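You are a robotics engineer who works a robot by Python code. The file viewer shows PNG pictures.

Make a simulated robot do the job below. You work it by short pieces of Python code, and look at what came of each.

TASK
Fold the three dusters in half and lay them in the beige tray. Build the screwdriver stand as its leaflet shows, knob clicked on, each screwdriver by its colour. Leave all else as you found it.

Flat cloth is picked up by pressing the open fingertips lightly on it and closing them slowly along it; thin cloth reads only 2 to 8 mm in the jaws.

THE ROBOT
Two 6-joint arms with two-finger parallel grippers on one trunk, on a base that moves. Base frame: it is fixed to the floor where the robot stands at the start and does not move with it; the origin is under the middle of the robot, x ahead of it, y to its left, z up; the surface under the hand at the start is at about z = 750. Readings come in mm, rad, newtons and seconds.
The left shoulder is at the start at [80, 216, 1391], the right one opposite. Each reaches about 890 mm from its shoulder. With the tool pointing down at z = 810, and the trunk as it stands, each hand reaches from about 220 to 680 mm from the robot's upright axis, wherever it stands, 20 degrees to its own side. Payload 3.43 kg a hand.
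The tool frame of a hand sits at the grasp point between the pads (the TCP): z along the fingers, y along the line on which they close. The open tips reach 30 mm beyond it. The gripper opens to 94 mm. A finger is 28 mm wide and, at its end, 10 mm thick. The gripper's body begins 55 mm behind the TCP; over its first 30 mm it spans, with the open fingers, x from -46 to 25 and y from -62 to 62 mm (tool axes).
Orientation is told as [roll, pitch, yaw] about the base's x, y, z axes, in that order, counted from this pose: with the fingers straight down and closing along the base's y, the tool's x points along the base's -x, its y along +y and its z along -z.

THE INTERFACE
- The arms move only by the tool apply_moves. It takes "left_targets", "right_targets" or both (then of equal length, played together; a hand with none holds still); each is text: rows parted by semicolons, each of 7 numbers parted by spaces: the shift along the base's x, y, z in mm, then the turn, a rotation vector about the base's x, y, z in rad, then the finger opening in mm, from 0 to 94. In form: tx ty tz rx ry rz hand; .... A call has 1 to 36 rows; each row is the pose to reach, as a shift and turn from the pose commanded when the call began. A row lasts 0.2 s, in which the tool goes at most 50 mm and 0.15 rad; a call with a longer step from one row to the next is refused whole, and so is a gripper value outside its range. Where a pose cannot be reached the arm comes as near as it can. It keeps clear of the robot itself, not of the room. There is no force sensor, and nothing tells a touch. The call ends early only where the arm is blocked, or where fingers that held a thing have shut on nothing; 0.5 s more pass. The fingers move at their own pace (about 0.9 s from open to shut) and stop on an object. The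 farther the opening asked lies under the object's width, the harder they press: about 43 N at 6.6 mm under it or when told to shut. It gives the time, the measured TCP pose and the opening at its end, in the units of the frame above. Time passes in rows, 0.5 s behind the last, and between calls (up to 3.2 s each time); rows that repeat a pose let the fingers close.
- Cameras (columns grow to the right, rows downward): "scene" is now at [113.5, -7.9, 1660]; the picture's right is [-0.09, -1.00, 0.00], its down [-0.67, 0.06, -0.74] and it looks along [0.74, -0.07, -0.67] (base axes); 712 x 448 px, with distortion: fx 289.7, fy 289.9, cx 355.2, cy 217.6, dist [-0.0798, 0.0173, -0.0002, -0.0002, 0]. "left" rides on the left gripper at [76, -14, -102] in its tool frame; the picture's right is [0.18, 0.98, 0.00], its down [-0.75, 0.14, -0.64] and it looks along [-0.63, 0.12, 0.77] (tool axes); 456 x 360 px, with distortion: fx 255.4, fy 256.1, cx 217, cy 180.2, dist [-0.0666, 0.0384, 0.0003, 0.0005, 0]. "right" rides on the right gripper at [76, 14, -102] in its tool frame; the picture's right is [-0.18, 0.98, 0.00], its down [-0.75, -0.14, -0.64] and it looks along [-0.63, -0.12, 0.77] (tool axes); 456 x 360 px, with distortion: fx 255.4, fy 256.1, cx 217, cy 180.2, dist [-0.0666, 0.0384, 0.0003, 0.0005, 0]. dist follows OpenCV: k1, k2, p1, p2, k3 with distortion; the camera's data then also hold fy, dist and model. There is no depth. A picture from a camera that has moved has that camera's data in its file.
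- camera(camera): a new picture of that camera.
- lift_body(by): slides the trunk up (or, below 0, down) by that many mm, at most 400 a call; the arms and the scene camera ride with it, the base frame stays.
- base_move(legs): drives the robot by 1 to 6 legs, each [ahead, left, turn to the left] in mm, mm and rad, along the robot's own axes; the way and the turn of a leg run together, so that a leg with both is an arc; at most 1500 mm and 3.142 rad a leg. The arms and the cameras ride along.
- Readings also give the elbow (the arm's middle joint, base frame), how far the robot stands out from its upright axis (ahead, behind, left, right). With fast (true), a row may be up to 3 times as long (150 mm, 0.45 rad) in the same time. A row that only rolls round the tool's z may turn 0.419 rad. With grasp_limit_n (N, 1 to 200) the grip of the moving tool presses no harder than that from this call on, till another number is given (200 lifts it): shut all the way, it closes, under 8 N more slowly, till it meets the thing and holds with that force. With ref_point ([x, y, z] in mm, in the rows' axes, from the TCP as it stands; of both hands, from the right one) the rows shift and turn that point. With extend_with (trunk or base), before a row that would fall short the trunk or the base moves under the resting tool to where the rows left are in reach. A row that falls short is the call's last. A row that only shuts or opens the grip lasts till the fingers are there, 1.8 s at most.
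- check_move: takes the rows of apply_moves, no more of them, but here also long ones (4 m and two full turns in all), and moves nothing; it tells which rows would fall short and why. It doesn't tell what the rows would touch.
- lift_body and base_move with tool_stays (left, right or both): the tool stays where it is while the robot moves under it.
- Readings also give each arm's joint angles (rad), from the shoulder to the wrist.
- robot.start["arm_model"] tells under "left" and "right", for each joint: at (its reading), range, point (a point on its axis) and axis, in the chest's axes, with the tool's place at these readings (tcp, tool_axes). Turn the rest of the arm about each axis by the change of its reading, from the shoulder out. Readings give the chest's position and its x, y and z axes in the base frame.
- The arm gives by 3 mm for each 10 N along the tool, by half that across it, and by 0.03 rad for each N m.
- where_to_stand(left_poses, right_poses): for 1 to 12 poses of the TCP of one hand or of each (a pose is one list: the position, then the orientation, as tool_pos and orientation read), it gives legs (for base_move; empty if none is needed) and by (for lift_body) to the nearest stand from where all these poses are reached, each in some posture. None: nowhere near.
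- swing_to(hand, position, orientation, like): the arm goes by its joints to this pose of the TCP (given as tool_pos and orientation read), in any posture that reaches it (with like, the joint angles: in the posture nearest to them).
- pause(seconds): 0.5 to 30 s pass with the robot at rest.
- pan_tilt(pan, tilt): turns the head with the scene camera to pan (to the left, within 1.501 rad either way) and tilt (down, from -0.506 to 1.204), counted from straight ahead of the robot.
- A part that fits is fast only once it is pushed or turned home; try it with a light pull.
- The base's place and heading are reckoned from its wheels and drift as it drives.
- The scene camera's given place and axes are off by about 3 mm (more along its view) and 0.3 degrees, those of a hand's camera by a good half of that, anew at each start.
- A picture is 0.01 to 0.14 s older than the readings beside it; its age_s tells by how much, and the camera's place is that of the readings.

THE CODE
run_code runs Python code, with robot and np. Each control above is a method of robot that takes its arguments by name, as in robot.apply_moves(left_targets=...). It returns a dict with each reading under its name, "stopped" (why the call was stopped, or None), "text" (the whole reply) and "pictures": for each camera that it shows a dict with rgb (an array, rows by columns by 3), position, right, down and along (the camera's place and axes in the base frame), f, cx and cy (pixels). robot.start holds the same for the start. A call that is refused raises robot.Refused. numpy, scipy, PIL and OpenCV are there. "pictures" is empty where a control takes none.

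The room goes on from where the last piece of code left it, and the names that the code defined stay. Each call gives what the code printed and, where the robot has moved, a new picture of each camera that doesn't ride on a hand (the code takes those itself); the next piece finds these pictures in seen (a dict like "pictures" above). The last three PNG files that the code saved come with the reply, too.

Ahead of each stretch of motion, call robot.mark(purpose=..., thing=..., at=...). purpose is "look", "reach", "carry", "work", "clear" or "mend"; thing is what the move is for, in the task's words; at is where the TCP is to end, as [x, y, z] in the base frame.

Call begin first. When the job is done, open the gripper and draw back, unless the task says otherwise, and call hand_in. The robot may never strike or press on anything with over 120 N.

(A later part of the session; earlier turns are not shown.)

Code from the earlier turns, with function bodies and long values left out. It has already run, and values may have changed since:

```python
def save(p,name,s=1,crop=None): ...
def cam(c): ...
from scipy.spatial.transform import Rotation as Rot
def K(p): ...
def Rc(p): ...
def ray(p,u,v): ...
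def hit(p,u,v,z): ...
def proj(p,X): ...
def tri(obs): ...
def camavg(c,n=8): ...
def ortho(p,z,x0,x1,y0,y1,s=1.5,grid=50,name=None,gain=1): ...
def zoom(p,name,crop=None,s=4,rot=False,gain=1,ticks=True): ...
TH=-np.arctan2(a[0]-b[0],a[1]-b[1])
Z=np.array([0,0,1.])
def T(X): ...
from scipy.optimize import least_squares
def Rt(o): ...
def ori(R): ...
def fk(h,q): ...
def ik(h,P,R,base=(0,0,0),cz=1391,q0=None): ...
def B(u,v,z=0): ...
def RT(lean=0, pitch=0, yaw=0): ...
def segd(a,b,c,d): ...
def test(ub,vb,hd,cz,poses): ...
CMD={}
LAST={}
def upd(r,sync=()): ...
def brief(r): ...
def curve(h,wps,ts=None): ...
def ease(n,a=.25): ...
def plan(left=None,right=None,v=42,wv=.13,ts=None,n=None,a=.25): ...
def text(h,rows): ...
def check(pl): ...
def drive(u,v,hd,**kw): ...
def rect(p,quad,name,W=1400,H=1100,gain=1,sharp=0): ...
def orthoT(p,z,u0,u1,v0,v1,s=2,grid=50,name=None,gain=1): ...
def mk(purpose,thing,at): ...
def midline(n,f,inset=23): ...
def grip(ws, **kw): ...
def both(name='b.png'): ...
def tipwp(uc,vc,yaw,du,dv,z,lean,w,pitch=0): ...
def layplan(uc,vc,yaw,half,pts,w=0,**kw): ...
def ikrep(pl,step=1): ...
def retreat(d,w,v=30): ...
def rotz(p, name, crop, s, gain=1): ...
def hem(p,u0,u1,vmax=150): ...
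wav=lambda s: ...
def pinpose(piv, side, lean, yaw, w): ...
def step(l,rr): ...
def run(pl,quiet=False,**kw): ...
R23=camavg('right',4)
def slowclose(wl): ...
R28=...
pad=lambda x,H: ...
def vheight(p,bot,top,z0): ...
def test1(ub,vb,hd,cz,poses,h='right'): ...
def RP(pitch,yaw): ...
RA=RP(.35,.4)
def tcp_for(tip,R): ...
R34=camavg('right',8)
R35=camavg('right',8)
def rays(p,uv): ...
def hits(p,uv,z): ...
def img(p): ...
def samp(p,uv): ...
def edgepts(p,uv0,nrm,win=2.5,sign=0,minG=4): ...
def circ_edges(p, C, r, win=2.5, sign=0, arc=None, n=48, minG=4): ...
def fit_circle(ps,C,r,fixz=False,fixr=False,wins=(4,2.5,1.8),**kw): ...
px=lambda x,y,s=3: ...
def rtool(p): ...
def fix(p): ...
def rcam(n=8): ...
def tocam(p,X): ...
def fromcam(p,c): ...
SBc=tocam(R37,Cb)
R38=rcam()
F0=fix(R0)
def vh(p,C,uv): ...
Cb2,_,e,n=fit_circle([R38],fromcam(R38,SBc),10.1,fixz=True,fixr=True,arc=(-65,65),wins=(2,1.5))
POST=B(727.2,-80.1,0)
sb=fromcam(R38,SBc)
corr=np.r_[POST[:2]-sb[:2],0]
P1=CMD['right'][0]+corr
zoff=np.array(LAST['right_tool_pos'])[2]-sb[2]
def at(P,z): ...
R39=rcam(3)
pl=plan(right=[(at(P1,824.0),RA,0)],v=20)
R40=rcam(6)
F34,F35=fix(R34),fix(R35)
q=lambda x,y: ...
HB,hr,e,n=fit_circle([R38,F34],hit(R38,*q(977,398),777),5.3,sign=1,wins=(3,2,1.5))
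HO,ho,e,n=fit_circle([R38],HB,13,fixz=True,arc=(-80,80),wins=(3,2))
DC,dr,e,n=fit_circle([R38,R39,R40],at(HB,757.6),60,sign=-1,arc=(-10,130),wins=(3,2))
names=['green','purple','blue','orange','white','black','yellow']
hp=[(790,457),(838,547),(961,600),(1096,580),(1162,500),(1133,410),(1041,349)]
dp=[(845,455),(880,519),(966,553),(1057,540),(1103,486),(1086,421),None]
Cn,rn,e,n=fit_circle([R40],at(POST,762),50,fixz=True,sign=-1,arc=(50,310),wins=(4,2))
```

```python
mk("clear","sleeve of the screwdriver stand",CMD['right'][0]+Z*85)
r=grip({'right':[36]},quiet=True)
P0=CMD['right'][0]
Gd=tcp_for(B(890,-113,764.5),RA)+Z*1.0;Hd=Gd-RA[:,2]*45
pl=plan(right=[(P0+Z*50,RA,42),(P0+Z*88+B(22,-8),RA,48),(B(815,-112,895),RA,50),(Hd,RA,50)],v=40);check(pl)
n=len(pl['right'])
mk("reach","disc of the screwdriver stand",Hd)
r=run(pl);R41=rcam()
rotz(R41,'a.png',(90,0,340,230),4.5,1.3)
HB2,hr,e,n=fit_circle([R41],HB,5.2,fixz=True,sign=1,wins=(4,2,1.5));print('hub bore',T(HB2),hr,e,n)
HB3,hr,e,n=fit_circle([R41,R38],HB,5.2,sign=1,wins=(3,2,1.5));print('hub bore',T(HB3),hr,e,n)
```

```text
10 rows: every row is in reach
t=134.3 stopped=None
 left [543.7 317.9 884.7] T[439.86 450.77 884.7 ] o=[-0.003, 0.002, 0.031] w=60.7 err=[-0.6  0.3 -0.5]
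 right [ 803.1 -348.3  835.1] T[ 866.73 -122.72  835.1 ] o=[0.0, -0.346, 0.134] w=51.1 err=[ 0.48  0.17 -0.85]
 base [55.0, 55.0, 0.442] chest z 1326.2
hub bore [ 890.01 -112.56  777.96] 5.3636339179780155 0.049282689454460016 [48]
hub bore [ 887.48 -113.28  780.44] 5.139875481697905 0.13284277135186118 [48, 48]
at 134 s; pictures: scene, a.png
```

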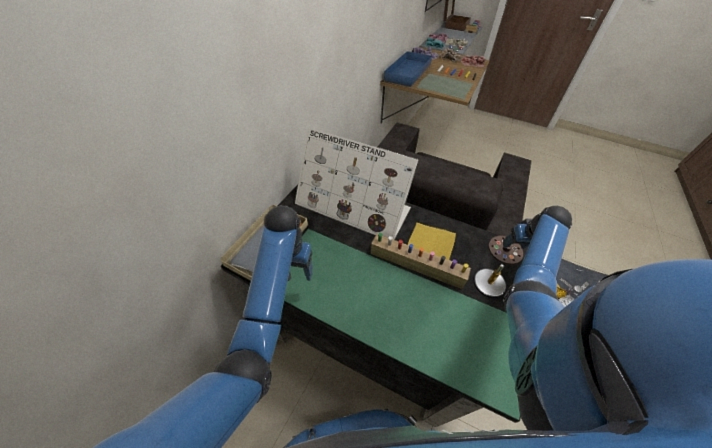

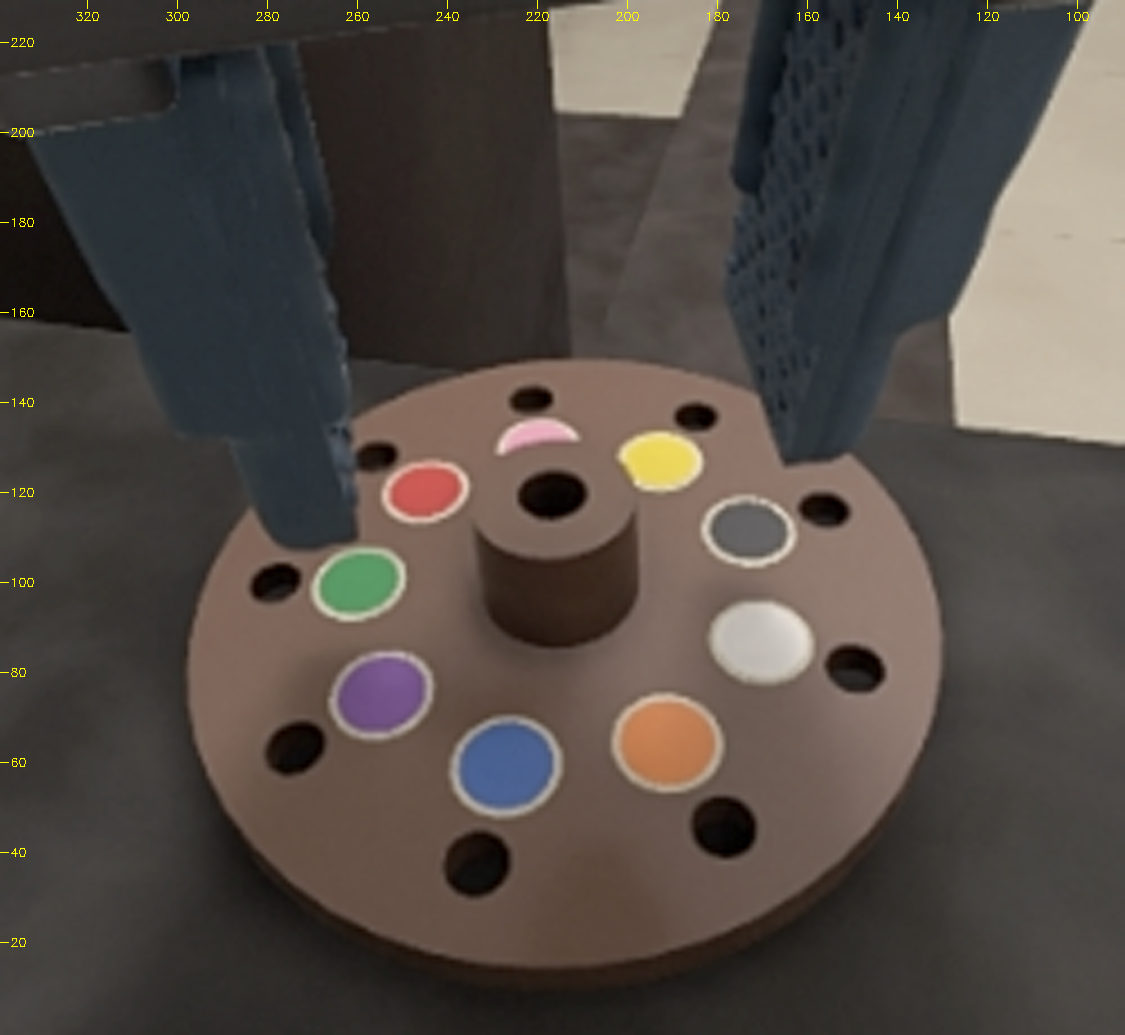

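```python
ANG=dict(blue=180,purple=140,green=100,red=60,pink=20,yellow=-20,black=-60,white=-100,orange=-140)
RH=47.7
def holepos(D,nm,Rr=None):
    a=np.radians(ANG[nm])+TH+D[3];return np.array([D[0],D[1],D[2]])+(RH if Rr is None else Rr)*np.array([np.cos(a),np.sin(a),0])
def see_holes(p,D,names=None,wins=(3,2,1.5),show=False):
    out={}
    for nm in (names or ANG):
        X=holepos(D,nm);uv=proj(p,X)[0]
        if not(6<uv[0]<450 and 6<uv[1]<225): continue
        try: C,r_,e,n=fit_circle([p],X,4.2,fixz=True,sign=1,wins=wins,minG=6)
        except Exception as ex: continue
        ok=n[0]>=40 and e<.15 and 3.8<r_<4.6
        if show: print('  ',nm,T(C),T(C-X),'r%.2f e%.2f'%(r_,e),n,ok)
        if ok: out[nm]=C
    return out
def fit_disc(p,D,freez=False,tilt=False,**kw):
    H=see_holes(p,D,**kw);uv={k:proj(p,v)[0] for k,v in H.items()}
    def pts(x):
        Rm=Rot.from_rotvec([x[4],x[5],0]).as_matrix();return np.array([Rm@(holepos(x[:4],k)-x[:3])+x[:3] for k in uv])
    def f(x): return np.r_[(proj(p,pts(x))-np.array(list(uv.values()))).ravel(),(x[2]-D[2])*(.01 if freez else 100),x[4:]*(1 if tilt else 1e5)]
    s=least_squares(f,np.r_[D[:4],0,0]);return s.x,np.abs(s.fun[:-3]).max(),list(uv)
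D0=np.r_[at(HB2,757.7),0]
H=see_holes(R41,D0,show=True)
c=np.mean(list(H.values()),0);print(T(c),[round(np.linalg.norm(v-HB2*[1,1,0]-Z*757.7),2) for v in H.values()])
x,e,k=fit_disc(R41,D0,freez=True,tilt=True);print(T(x[:3]),x[3:]*1000,e,k)
Gd=tcp_for(at(HB2,764.5),RA)+Z*0.8
mk("reach","disc of the screwdriver stand",Gd)
r=run(plan(right=[(Gd,RA,44)],v=18))
r=grip({'right':[0]},grasp_limit_n=35)
R42=rcam();rotz(R42,'a.png',(90,0,340,230),4.5,1.3)
x,e,k=fit_disc(R42,D0,freez=True,tilt=True,show=True);print(T(x[:3]),x[3:]*1000,e,k)
```

```text
blue [ 841.98 -112.17  757.7 ] [-0.32  0.39  0.  ] r4.45 e0.03 [48] True
   purple [853.4  -81.29 757.7 ] [-0.06  0.62  0.  ] r4.39 e0.04 [48] True
   green [882.07 -65.15 757.7 ] [0.35 0.44 0.  ] r4.33 e0.07 [48] True
   red [914.56 -71.28 757.7 ] [ 0.7  -0.03  0.  ] r4.24 e0.16 [48] False
   pink [935.36 -96.6  757.7 ] [ 0.54 -0.35  0.  ] r4.45 e0.10 [48] True
   yellow [ 935.24 -129.44  757.7 ] [ 0.41 -0.57  0.  ] r4.21 e0.08 [48] True
   black [ 914.09 -154.47  757.7 ] [ 0.23 -0.6   0.  ] r4.29 e0.06 [48] True
   white [ 881.48 -160.01  757.7 ] [-0.24 -0.47  0.  ] r4.40 e0.05 [48] True
   orange [ 853.04 -143.25  757.7 ] [-0.42 -0.03  0.  ] r4.38 e0.04 [48] True
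[ 887.08 -117.8   757.7 ] [np.float64(48.03), np.float64(48.15), np.float64(48.08), np.float64(48.09), np.float64(48.28), np.float64(48.33), np.float64(48.2), np.float64(48.04)]
[ 888.81 -112.97  759.22] [-8.44 -3.19  2.55] 0.08952762271131576 ['blue', 'purple', 'green', 'pink', 'yellow', 'black', 'white', 'orange']
t=136.1 stopped=None
 left [543.8 317.8 884.6] T[439.98 450.7  884.6 ] o=[-0.003, 0.002, 0.031] w=60.7 err=[-0.5  0.2 -0.6]
 right [ 817.1 -345.4  792.6] T[ 879.46 -116.21  792.6 ] o=[0.002, -0.342, 0.133] w=44.0 err=[-0.94  0.63 -0.88]
 base [55.0, 54.9, 0.442] chest z 1326.1
t=137.5 stopped=None
 left [543.7 317.9 884.7] T[439.86 450.77 884.7 ] o=[-0.003, 0.002, 0.031] w=60.7 err=[-0.6  0.3 -0.5]
 right [ 817.9 -345.7  793. ] T[ 880.31 -116.29  793.  ] o=[-0.004, -0.351, 0.134] w=24.1 err=[-0.14  0.33 -0.48]
 base [55.0, 54.9, 0.442] chest z 1326.2
   blue [ 841.9  -111.36  757.7 ] [-0.4  1.2  0. ] r4.47 e0.02 [48] True
   purple [853.05 -80.29 757.7 ] [-0.42  1.61  0.  ] r4.46 e0.04 [48] True
   green [881.56 -63.68 757.7 ] [-0.17  1.91  0.  ] r4.35 e0.06 [48] True
   red [913.86 -71.25 757.7 ] [0. 0. 0.] r4.20 e0.00 [0] False
   pink [935.77 -94.5  757.7 ] [0.94 1.74 0.  ] r4.18 e0.10 [48] True
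   yellow [ 934.83 -128.88  757.7 ] [0. 0. 0.] r4.20 e0.00 [0] False
   black [ 914.79 -153.06  757.7 ] [0.94 0.81 0.  ] r4.36 e0.04 [48] True
   white [ 882.13 -158.85  757.7 ] [0.4  0.69 0.  ] r4.42 e0.03 [48] True
   orange [ 853.42 -142.36  757.7 ] [-0.05  0.86  0.  ] r4.46 e0.02 [48] True
[ 888.73 -111.63  759.13] [ 2.9  -3.24 -0.29] 0.08085455981206735 ['blue', 'purple', 'green', 'pink', 'black', 'white', 'orange']
at 138 s; pictures: scene, a.png
```

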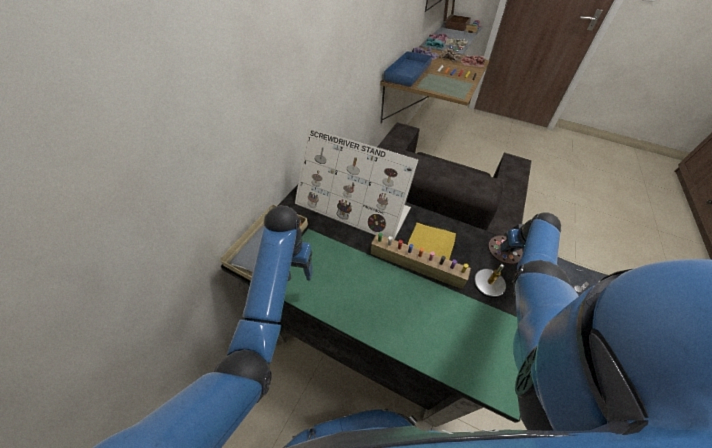

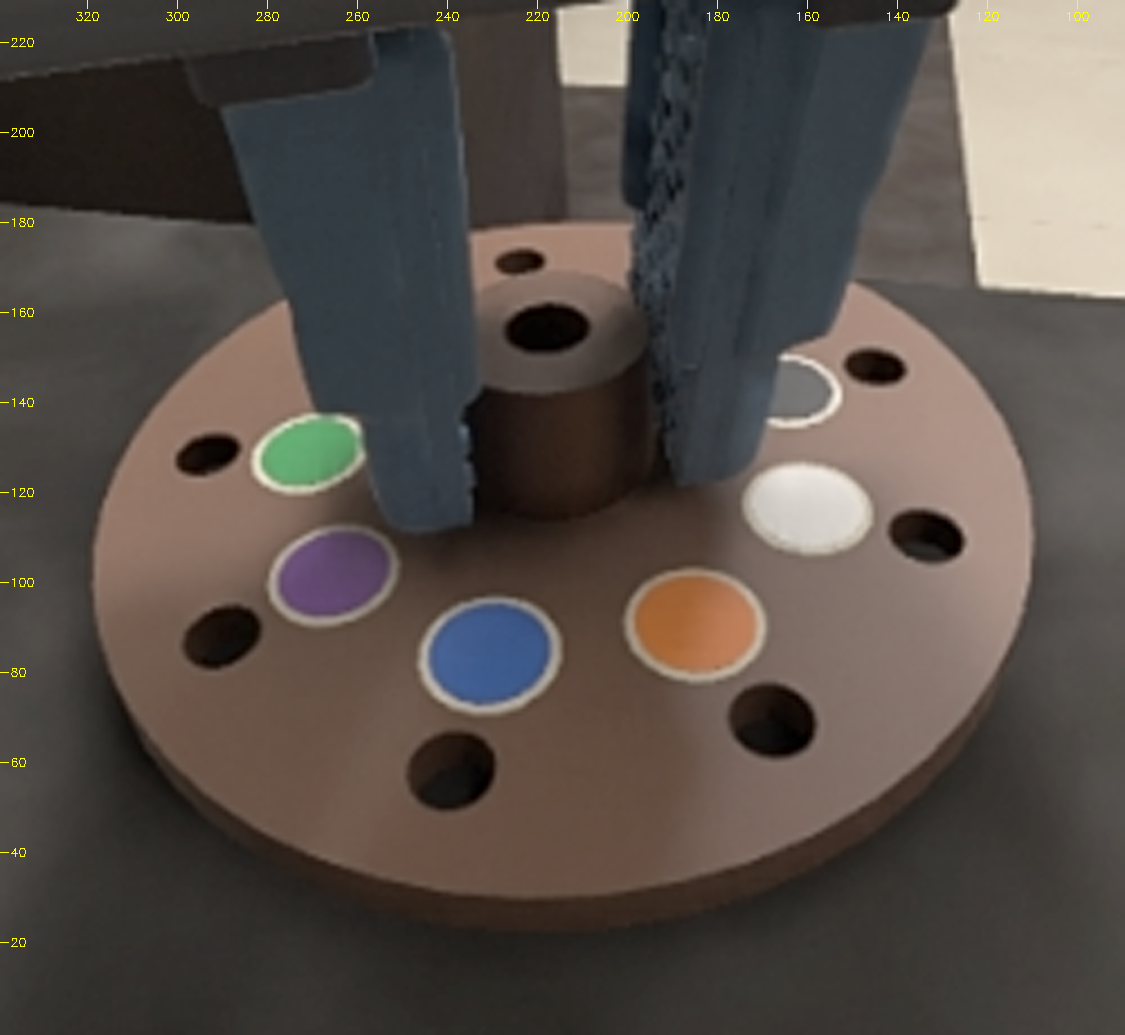

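```python
RH=48.0
x,e,k=fit_disc(R42,D0,freez=True,tilt=True);print(T(x[:3]),x[3:]*1000,e,k)
DCc=tocam(R42,x[:3]);OFF=np.array(LAST['right_tool_pos'])-x[:3];print(OFF)
POST=B(727.4,-79.9,0)
P0=CMD['right'][0];tgt=at(POST,862+10+6.3)+OFF+Z*1.2
pl=plan(right=[(P0+Z*45,RA,0),(B(*(T(P0)[:2]*.6+T(tgt)[:2]*.4),tgt[2]-8),RA,0),(B(*(T(P0)[:2]*.25+T(tgt)[:2]*.75),tgt[2]+4),RA,0),(tgt,RA,0)],v=36);check(pl)
mk("carry","disc of the screwdriver stand",tgt)
r=run(pl);R43=rcam()
rotz(R43,'a.png',(90,0,340,230),4.5,1.3)
x,e,k=fit_disc(R43,np.r_[fromcam(R43,DCc),x[3]],freez=True,tilt=True);print(T(x[:3]),T(fromcam(R43,DCc)),x[3:]*1000,e,k)
```

```text
[ 889.44 -111.43  758.49] [ 2.9  -3.23 -0.29] 0.08084991461525703 ['blue', 'purple', 'green', 'pink', 'black', 'white', 'orange']
[-10.09  -2.26  34.51]
11 rows: every row is in reach
t=140.2 stopped=None
 left [543.9 317.8 884.7] T[440.08 450.73 884.7 ] o=[-0.003, 0.002, 0.031] w=60.7 err=[-0.4  0.2 -0.5]
 right [ 669.4 -271.5  913.5] T[717.44 -84.15 913.5 ] o=[-0.004, -0.351, 0.134] w=24.1 err=[-0.64  0.81 -0.51]
 base [55.0, 54.9, 0.442] chest z 1326.2
[726.66 -79.37 879.07] [726.65 -79.35 879.04] [ 4.95 -2.93  0.26] 0.16938635472632768 ['purple', 'green', 'pink', 'black', 'white', 'orange']
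at 140 s; pictures: scene, a.png
```

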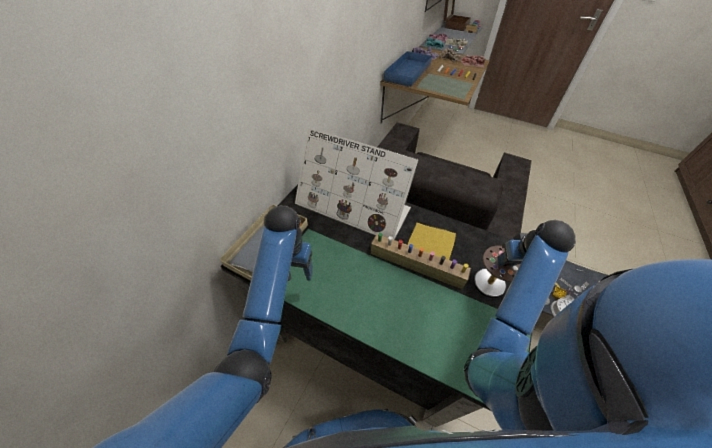

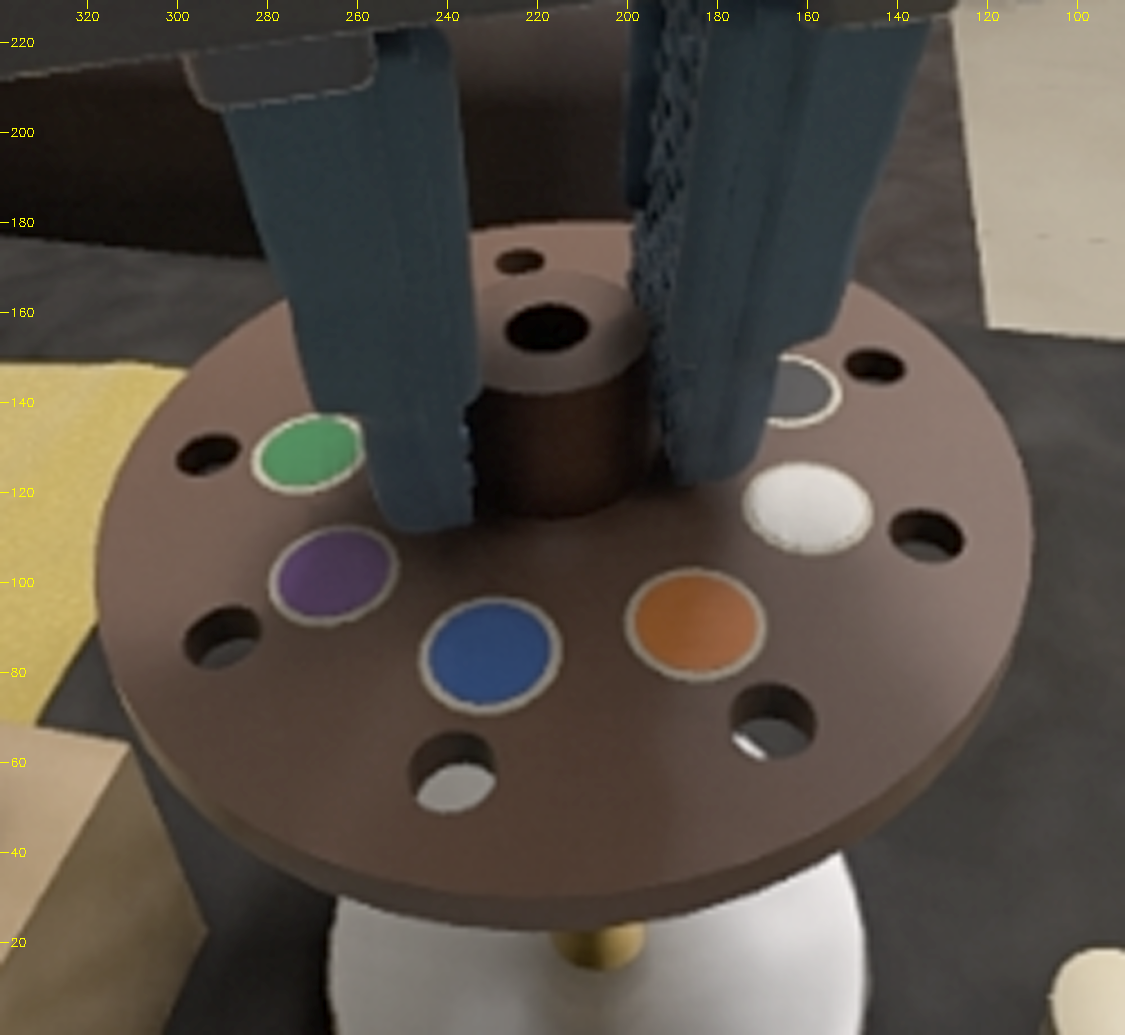

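```python
Cs,_,e,n=fit_circle([R43],at(POST,763.2),10.1,fixz=True,fixr=True,arc=(-70,70),wins=(3,2));print('sleeve foot',T(Cs),e,n)
aim=(Cs[:2]+POST[:2])/2
corr=np.r_[aim-x[:2],0];print(T(corr))
assert np.linalg.norm(corr)<2.5
P1=CMD['right'][0]+corr;zoff=CMD['right'][0][2]-(x[2]-6.3);print(zoff)
pl={'right':[(at(P1,z+zoff),RA,0) for z in (869,864,860,856,851)]}
mk("carry","disc of the screwdriver stand",at(P1,824+zoff))
r=run(pl)
if r['right_tool_pos'][2]-CMD['right'][0][2]<1.0:
    r=run(plan(right=[(at(P1,823.0+zoff),RA,0)],v=12))
R44=rcam();rotz(R44,'a.png',(90,0,340,230),4.5,1.3)
x,e,k=fit_disc(R44,np.r_[fromcam(R44,DCc),x[3]],freez=True,tilt=True);print(T(x[:3]),T(fromcam(R44,DCc)),x[3:]*1000,e,k)
```

```text
sleeve foot [727.48 -80.3  763.2 ] 0.10288180515443646 [48]
[ 0.78 -0.73  0.  ]
41.24744239468146
t=141.6 stopped=None
 left [543.3 318.2 884.9] T[439.39 450.95 884.9 ] o=[-0.003, 0.002, 0.031] w=60.7 err=[-1.   0.6 -0.3]
 right [ 669.2 -272.8  892.2] T[717.6  -85.46 892.2 ] o=[-0.002, -0.351, 0.134] w=23.7 err=[-1.4   0.42 -0.05]
 base [54.9, 55.0, 0.442] chest z 1326.2
t=142.6 stopped=None
 left [543.3 318.  885. ] T[439.45 450.76 885.  ] o=[-0.003, 0.002, 0.031] w=60.7 err=[-1.   0.4 -0.2]
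 right [ 669.3 -272.5  864.8] T[717.61 -85.14 864.8 ] o=[-0.002, -0.351, 0.134] w=23.7 err=[-1.3   0.72  0.55]
 base [55.0, 54.9, 0.442] chest z 1326.2
[726.66 -80.27 830.65] [726.77 -80.17 830.44] [86.91 -3.02 10.84] 0.00027663196877369955 ['green', 'black', 'white']
at 143 s; pictures: scene, a.png
```

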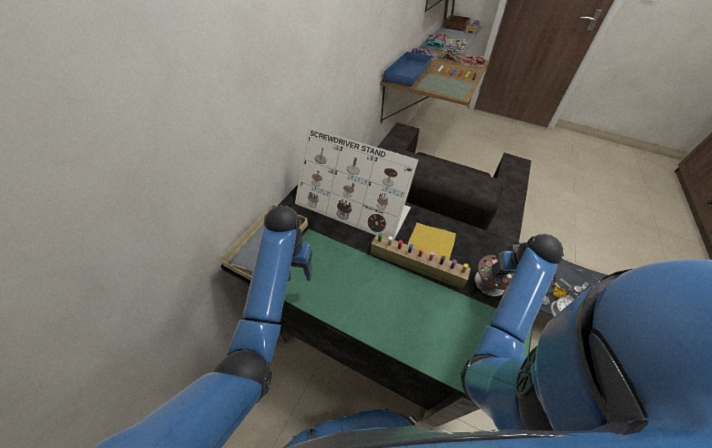

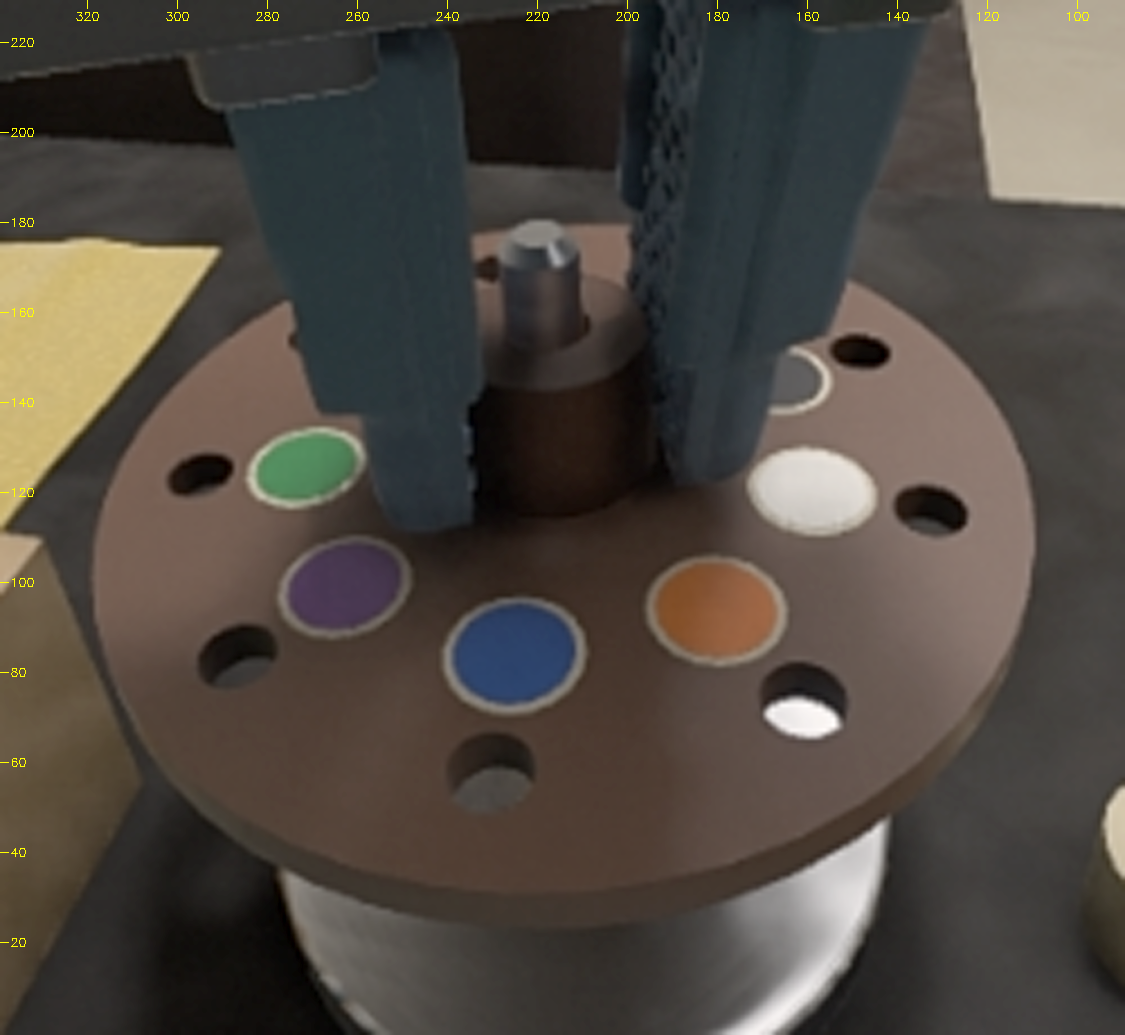

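```python
F23,F28=fix(R23),fix(R28)
X,res=tri([(F23,455-(1380-775)/1.7,359-267/1.7),(F28,455-(1270-775)/1.7,359-344/1.7)]);print(T(X),res)
Ck,rk,e,n=fit_circle([F23,F28],X,12,sign=-1,wins=(3,2,1.5));print('knob top',T(Ck),rk,e,n)
Ck0,rk0,e,n=fit_circle([F0],hit(F0,199.7,142.8,Ck[2]),12,fixz=True,sign=-1,wins=(3,2,1.5));print('knob top',T(Ck0),rk0,e,n)
Cf,rf,e,n=fit_circle([F0],hit(F0,275,146.5,762.5),50,fixz=True,sign=-1,arc=(-170,20),wins=(6,3,2));print('rel to post',T(Ck0-Cf))
ptip=hit(R44,340-541/4.5,230-233/4.5,863);print('post tip',T(vh(R44,at(POST,0),(339.5-541/4.5,229.5-233/4.5))))
test1(38.5,67.5,.442,1388,dict(knob=(721,-170,787,0,1.57),knobhi=(721,-170,900,0,1.57),post=(727,-80,905,0,1.57),green=(686,294,863,0,1.05),greenhi=(686,294,945,0,1.05),near=(679,-80,950,0,1.05),far=(775,-80,880,0,1.05),yel=(690,17,950,0,1.05)))
rotz(F23,'a.png',(60,170,140,240),12,1.3)
```

```text
[ 726.31 -177.14  761.31] [array([-0.11, -0.34]), array([-0.01,  0.24])]
knob top [ 723.2  -175.32  768.84] 12.300347698062916 0.16433966339026806 [48, 48]
knob top [ 727.33 -164.18  768.84] 12.26008385662484 0.11000558915629899 [48]
rel to post [ -3.12 -90.38   6.34]
post tip [727.47 -80.16 863.76]
   knob [0.97, 0.45, 0.97, -0.0, -1.42, -1.83] 0 elbow [ 422.88  -91.9  1077.13]
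   knobhi [0.97, 0.41, 1.38, -0.0, -1.79, -1.83] 0 elbow [ 413.43  -89.41 1071.38]
   post [0.78, 0.39, 1.43, -0.0, -1.82, -1.64] 0 elbow [ 411.05  -56.57 1067.1 ]
   green [0.06, 0.63, 0.9, 0.0, -1.53, -0.4] 0 elbow [ 434.26  103.48 1118.  ]
   greenhi [0.06, 0.63, 1.17, 0.0, -1.79, -0.4] 0 elbow [ 432.56  102.19 1116.09]
   near [0.79, 0.28, 1.73, -0.0, -2.01, -1.13] 2 elbow [ 376.28  -55.11 1050.77]
   far [0.78, 0.54, 1.12, -0.0, -1.65, -1.12] 0 elbow [ 456.24  -58.49 1095.79]
   yel [0.58, 0.32, 1.68, -0.0, -2.0, -0.92] 0 elbow [ 388.64  -23.72 1056.48]
at 143 s; pictures: a.png
```

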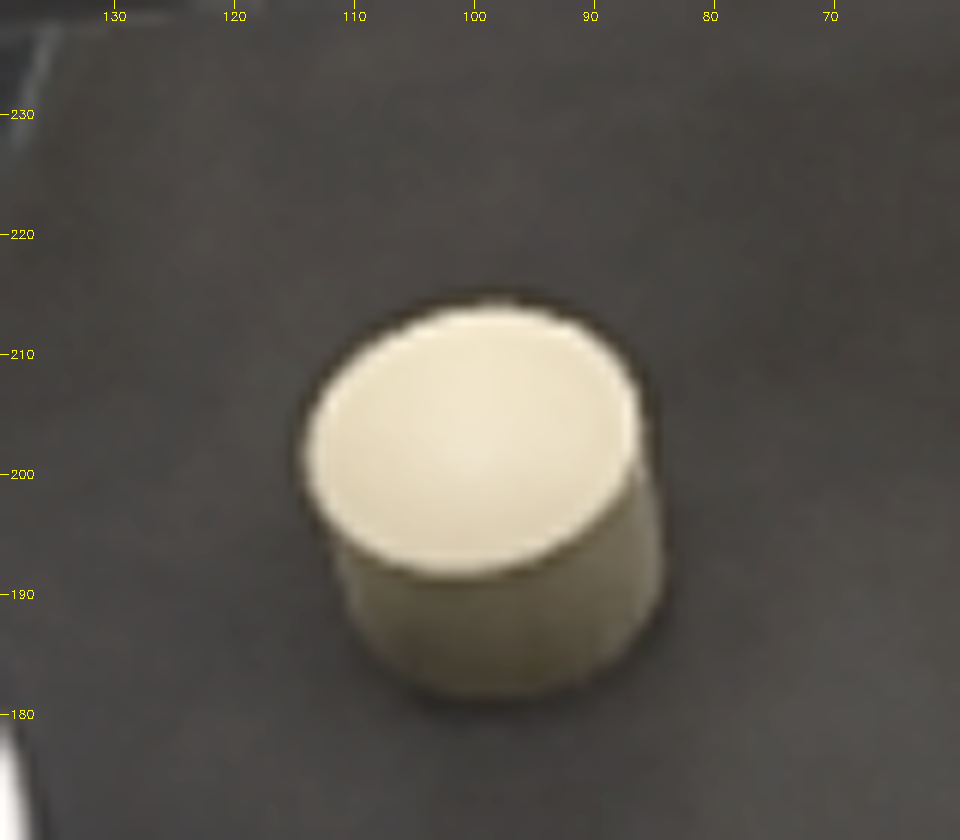

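```python
mk("clear","disc of the screwdriver stand",CMD['right'][0]+Z*78)
r=grip({'right':[42]},quiet=True)
r=robot.lift_body(by=78);upd(r,('left','right'));print(brief(r))
R45=rcam()
RK=RP(0,np.pi/2)
Hk=B(724,-170,845)
pl=plan(right=[(B(722,-150,915),RP(.1,1.2),44),(Hk,RK,44)],wv=.14);c=check(pl);assert 'every row' in c['text']
mk("reach","knob",Hk)
r=run(pl);R46=rcam()
rotz(R45,'a.png',(90,0,340,230),4.5,1.3);rotz(R46,'b.png',(90,0,340,240),4.5,1.3)
```

```text
t=145.1 stopped=None
 left [543.6 317.7 962.2] T[439.82 450.55 962.2 ] o=[-0.003, 0.004, 0.031] w=60.7 err=[0. 0. 0.]
 right [ 669.3 -273.2  940.9] T[717.8  -85.82 940.9 ] o=[-0.002, -0.351, 0.134] w=42.5 err=[0. 0. 0.]
 base [54.9, 54.9, 0.442] chest z 1403.9
12 rows: every row is in reach
t=148.0 stopped=None
 left [543.8 317.8 962.7] T[439.98 450.7  962.7 ] o=[-0.003, 0.002, 0.031] w=60.7 err=[0.2 0.1 0.5]
 right [ 654.  -356.1  845.5] T[ 725.04 -169.8   845.5 ] o=[-0.003, 0.0, 1.299] w=42.5 err=[ 1.06 -0.09  0.5 ]
 base [55.0, 54.9, 0.442] chest z 1403.9
at 148 s; pictures: scene, a.png, b.png
```

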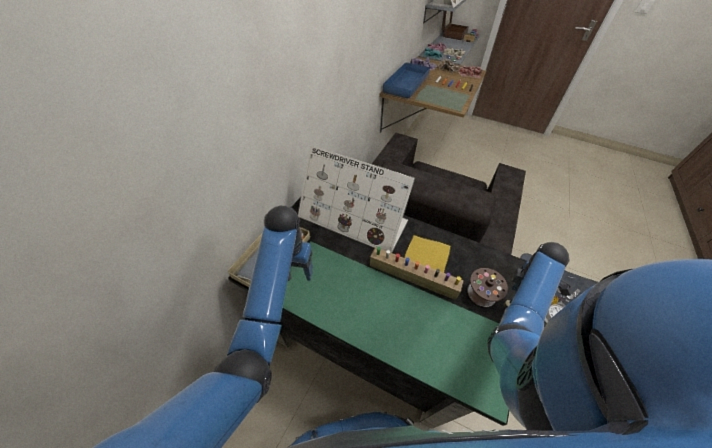

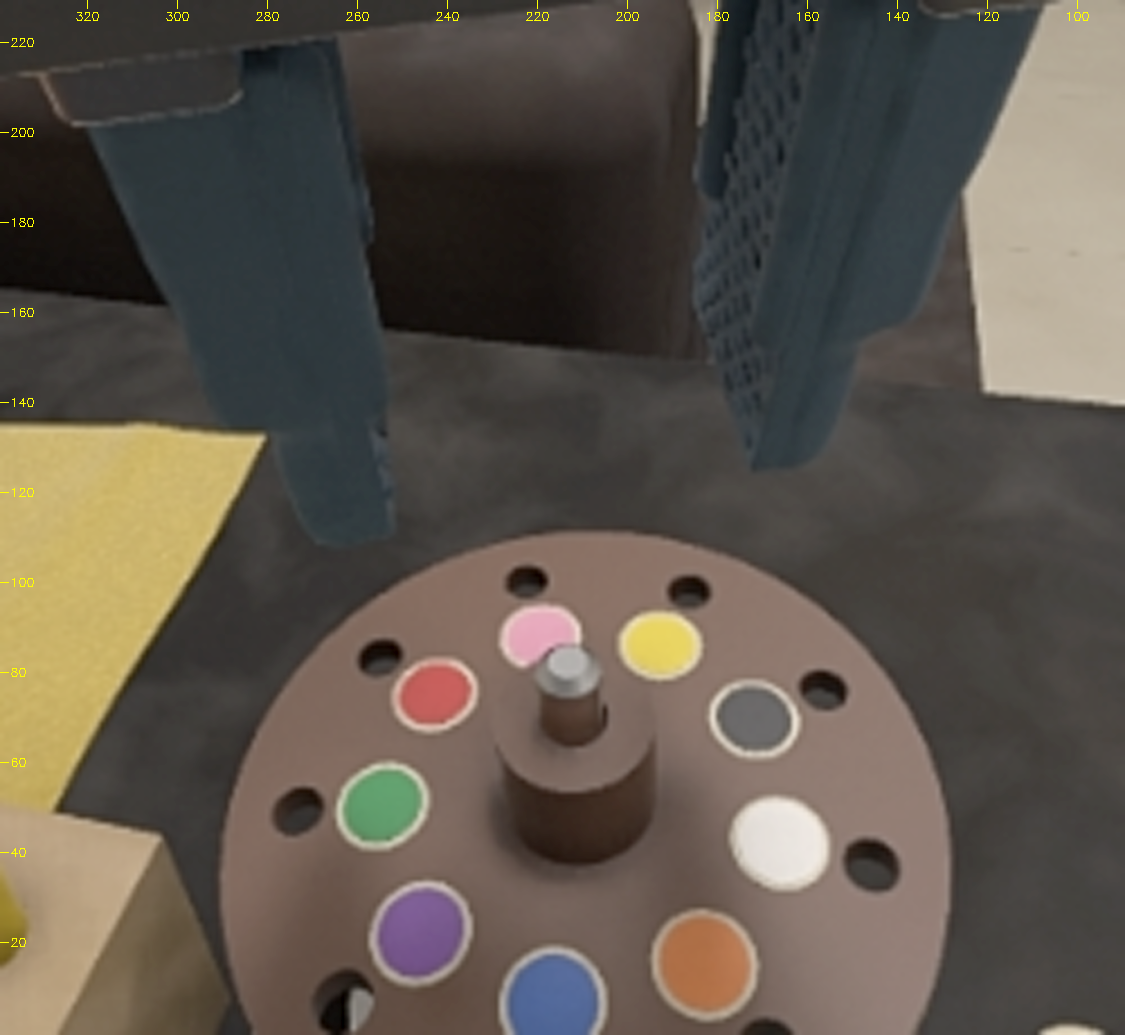

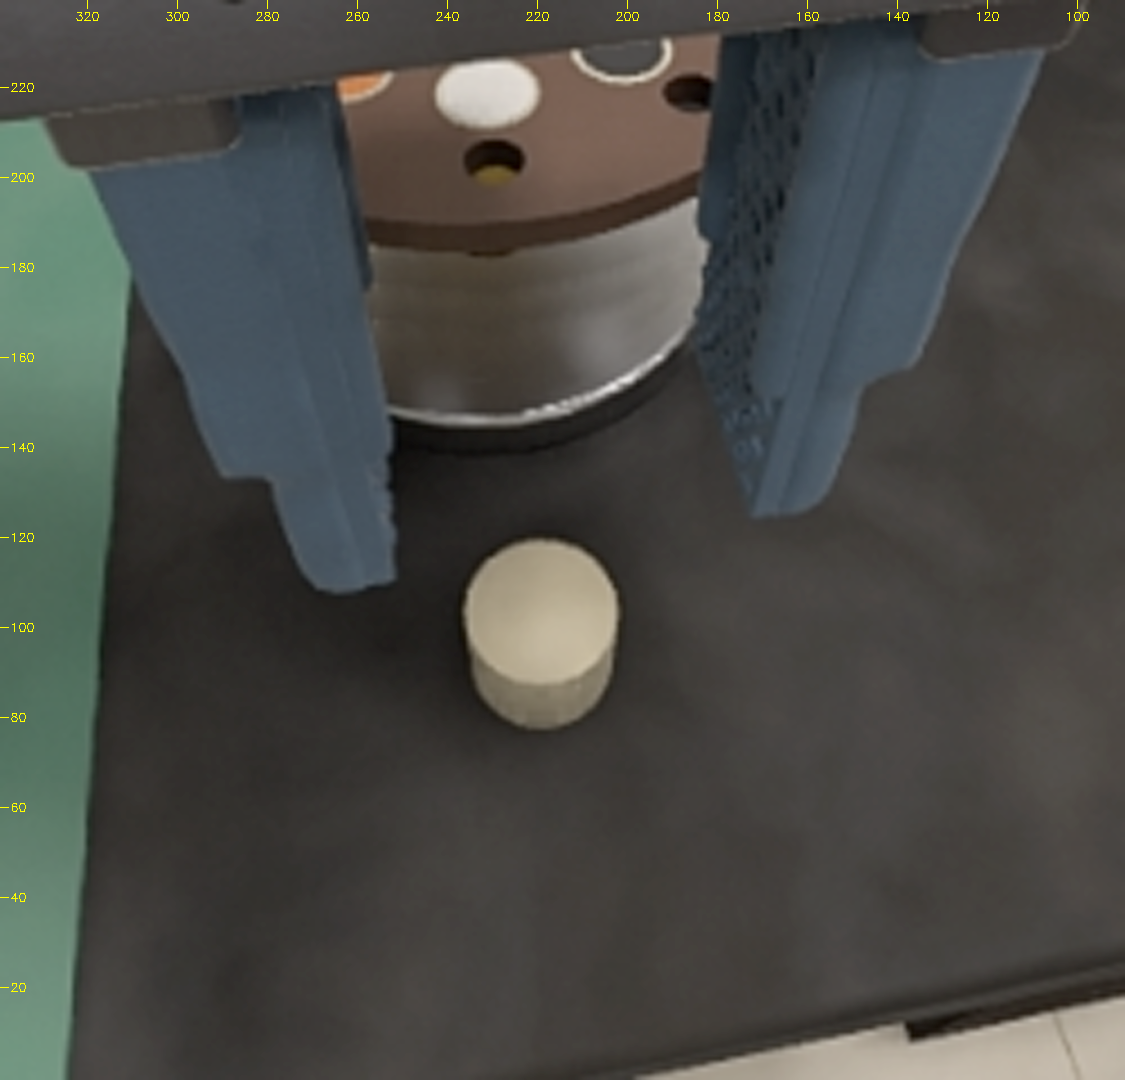

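```python
for zt in (769,771,773):
    Ck,rk,e,n=fit_circle([R46],hit(R46,219,103.5,zt),12,fixz=True,sign=-1,wins=(3,2,1.5))
    Cb,rb,e2,n2=fit_circle([R46],at(Ck,751.7),rk,fixz=True,fixr=True,sign=-1,arc=(-60,60),wins=(3,2));print(T(Ck),rk,e,T(Cb),e2)
x45,e,k=fit_disc(R45,np.r_[at(POST,830.5),.09],freez=True,tilt=True);print('disc',T(x45[:3]),x45[3:]*1000,e,k)
H46=see_holes(R46,x45[:4],['white'],show=True,wins=(4,3,2))
print('tip',T(hit(R45,339.5-567/4.5,229.5-661/4.5,863.5)))
Cs,rs,e,n=fit_circle([R46],at(POST,751.7),51.2,fixz=True,fixr=True,sign=1,arc=(-25,40),wins=(3,2),minG=1);print('foot bottom',T(Cs),e,n)
Cs,rs,e,n=fit_circle([R46],x45[:3],60.5,fixz=True,fixr=True,sign=-1,arc=(-14,30),wins=(3,2),minG=1);print('disc rim',T(Cs),e,n)
```

```text
[ 722.11 -170.09  769.  ] 12.306278479690576 0.058143773249577535 [ 721.96 -171.08  751.7 ] 0.08389765832518226
[ 721.95 -170.94  771.  ] 12.167659853534902 0.05742641180153285 [ 721.93 -171.24  751.7 ] 0.07128739749655288
[ 721.8  -171.78  773.  ] 12.029039735669635 0.05671360665285796 [ 721.9  -171.41  751.7 ] 0.05086160513096605
disc [726.72 -80.47 830.24] [87.32 -3.51  2.06] 0.04472246223866705 ['green', 'red', 'pink', 'yellow', 'black', 'white']
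   white [ 723.29 -126.19  830.24] [0.76 2.09 0.  ] r4.48 e0.76 [47] False
tip [726.97 -79.92 863.5 ]
foot bottom [726.69 -79.68 751.7 ] 0.10012907214714417 [48]
disc rim [727.3  -80.48 830.24] 0.0666344321006811 [48]
at 148 s; pictures: none, as the robot has not moved
```

```python
KN=B(721.9,-171.2,751.7)
err=np.array(LAST['right_tool_pos'])-CMD['right'][0]
Gk=KN+Z*(4.3+30)-err*.6
mk("reach","knob",Gk)
r=run(plan(right=[(Gk,RK,38)],v=20))
r=grip({'right':[0]},grasp_limit_n=200)
R47=rcam();rotz(R47,'a.png',(130,60,300,240),5.5,1.4)
Ck,rk,e,n=fit_circle([R47],at(KN,771.7),12.1,fixz=True,sign=0,wins=(3,2,1.5));print(T(Ck),rk,e,n)
Cb,rb,e2,n2=fit_circle([R47],at(Ck,751.7),12.1,fixz=True,fixr=True,sign=-1,arc=(-50,50),wins=(3,2),minG=2);print(T(Cb),e2,n2)
```

```text
t=149.4 stopped=None
 left [543.8 317.8 962.7] T[439.98 450.7  962.7 ] o=[-0.003, 0.002, 0.031] w=60.7 err=[0.2 0.1 0.5]
 right [ 650.3 -356.   786.7] T[ 721.45 -170.69  786.7 ] o=[-0.002, 0.0, 1.297] w=38.5 err=[0.34 0.56 1.  ]
 base [55.0, 54.9, 0.442] chest z 1403.9
t=150.2 stopped=None
 left [543.9 317.7 962.7] T[440.11 450.63 962.7 ] o=[-0.003, 0.002, 0.031] w=60.7 err=[0.3 0.  0.5]
 right [ 650.5 -356.   786.3] T[ 721.64 -170.64  786.3 ] o=[-0.002, 0.0, 1.298] w=22.9 err=[0.54 0.56 0.6 ]
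 base [55.0, 54.9, 0.442] chest z 1403.9
[ 720.61 -170.98  771.7 ] 12.109870988487899 0.07082927084518076 [41]
[ 720.56 -171.12  751.7 ] 0.047071158733572815 [48]
at 150 s; pictures: scene, a.png
```

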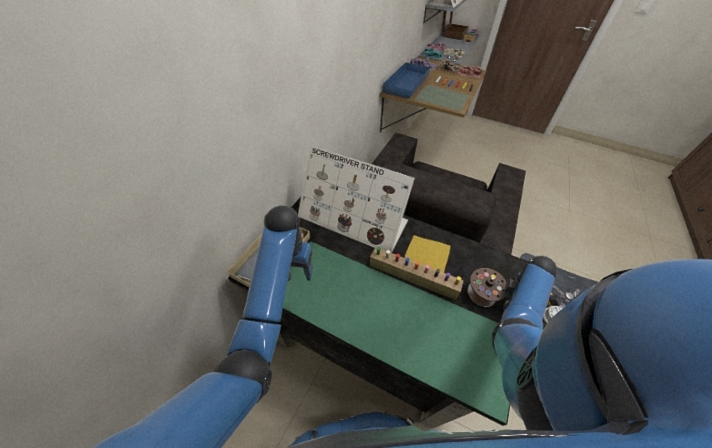

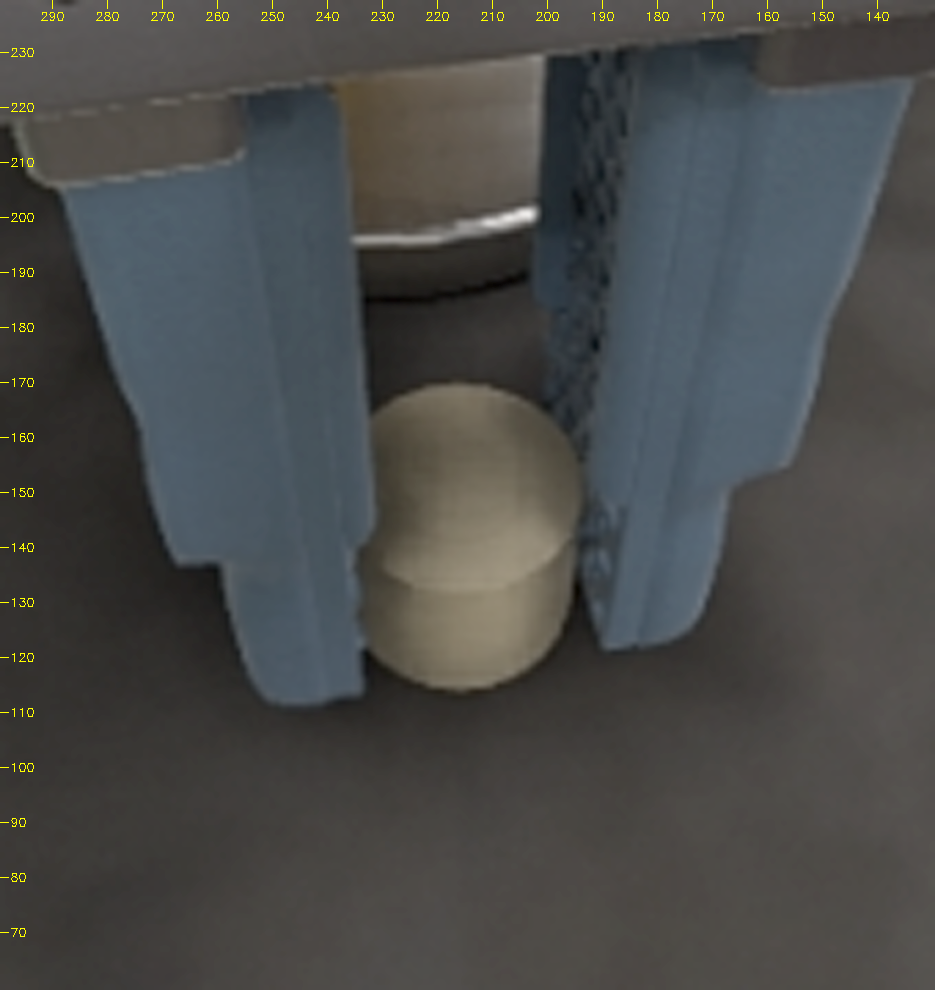

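```python
KBc=tocam(R47,Cb);KTc=tocam(R47,Ck);OFF=np.array(LAST['right_tool_pos'])-Cb
POST=B(727.0,-80.0,0);P0=CMD['right'][0];err=np.array(LAST['right_tool_pos'])-P0
tgt=at(POST,863.7+28)+OFF-err
pl=plan(right=[(P0+Z*75,RK,0),(P0*[1,1,0]*.72+tgt*[1,1,0]*.28+Z*(tgt[2]-18),RK,0),(tgt,RK,0)],v=36);check(pl)
mk("carry","knob",tgt)
r=run(pl);R48=rcam();rotz(R48,'a.png',(90,0,340,200),5.5,1.4)
x48,e,k=fit_disc(R48,x45[:4],freez=True,tilt=True,show=True);print('disc',T(x48[:3]),x48[3:]*1000,e,k)
print('knob bottom',T(fromcam(R48,KBc)))
```

```text
8 rows: every row is in reach
t=152.4 stopped=None
 left [543.8 317.6 962.7] T[440.04 450.51 962.7 ] o=[-0.003, 0.002, 0.031] w=60.7 err=[ 0.2 -0.1  0.5]
 right [ 681.3 -270.1  926.4] T[728.55 -79.64 926.4 ] o=[-0.002, 0.0, 1.297] w=22.9 err=[0.95 0.31 0.7 ]
 base [55.0, 54.9, 0.442] chest z 1403.9
   blue [679.43 -85.26 830.24] [ 0.53 -0.6   0.  ] r4.39 e0.09 [48] True
   purple [687.83 -53.51 830.24] [ 0.44 -0.56  0.  ] r4.34 e0.06 [48] True
   green [718.58 -32.81 830.24] [4.29 1.3  0.  ] r7.37 e0.01 [4] False
   red [754.49 -31.92 830.24] [7.49 5.04 0.  ] r12.29 e0.22 [13] False
   pink [770.9  -60.91 830.24] [ 0.68 -0.73  0.  ] r4.22 e0.15 [42] True
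   yellow [773.75 -93.36 830.24] [ 0.67 -0.47  0.  ] r4.43 e0.06 [48] True
   black [ 754.79 -120.23  830.24] [ 0.54 -0.44  0.  ] r4.48 e0.06 [37] False
   white [ 723.1  -128.85  830.24] [ 0.56 -0.56  0.  ] r4.48 e0.04 [48] True
   orange [ 693.28 -115.05  830.24] [ 0.5  -0.63  0.  ] r4.48 e0.05 [48] True
disc [727.26 -81.16 830.57] [87.49 -6.22  1.76] 0.14016490125425207 ['blue', 'purple', 'pink', 'yellow', 'white', 'orange']
knob bottom [727.52 -79.95 891.71]
at 152 s; pictures: scene, a.png
```

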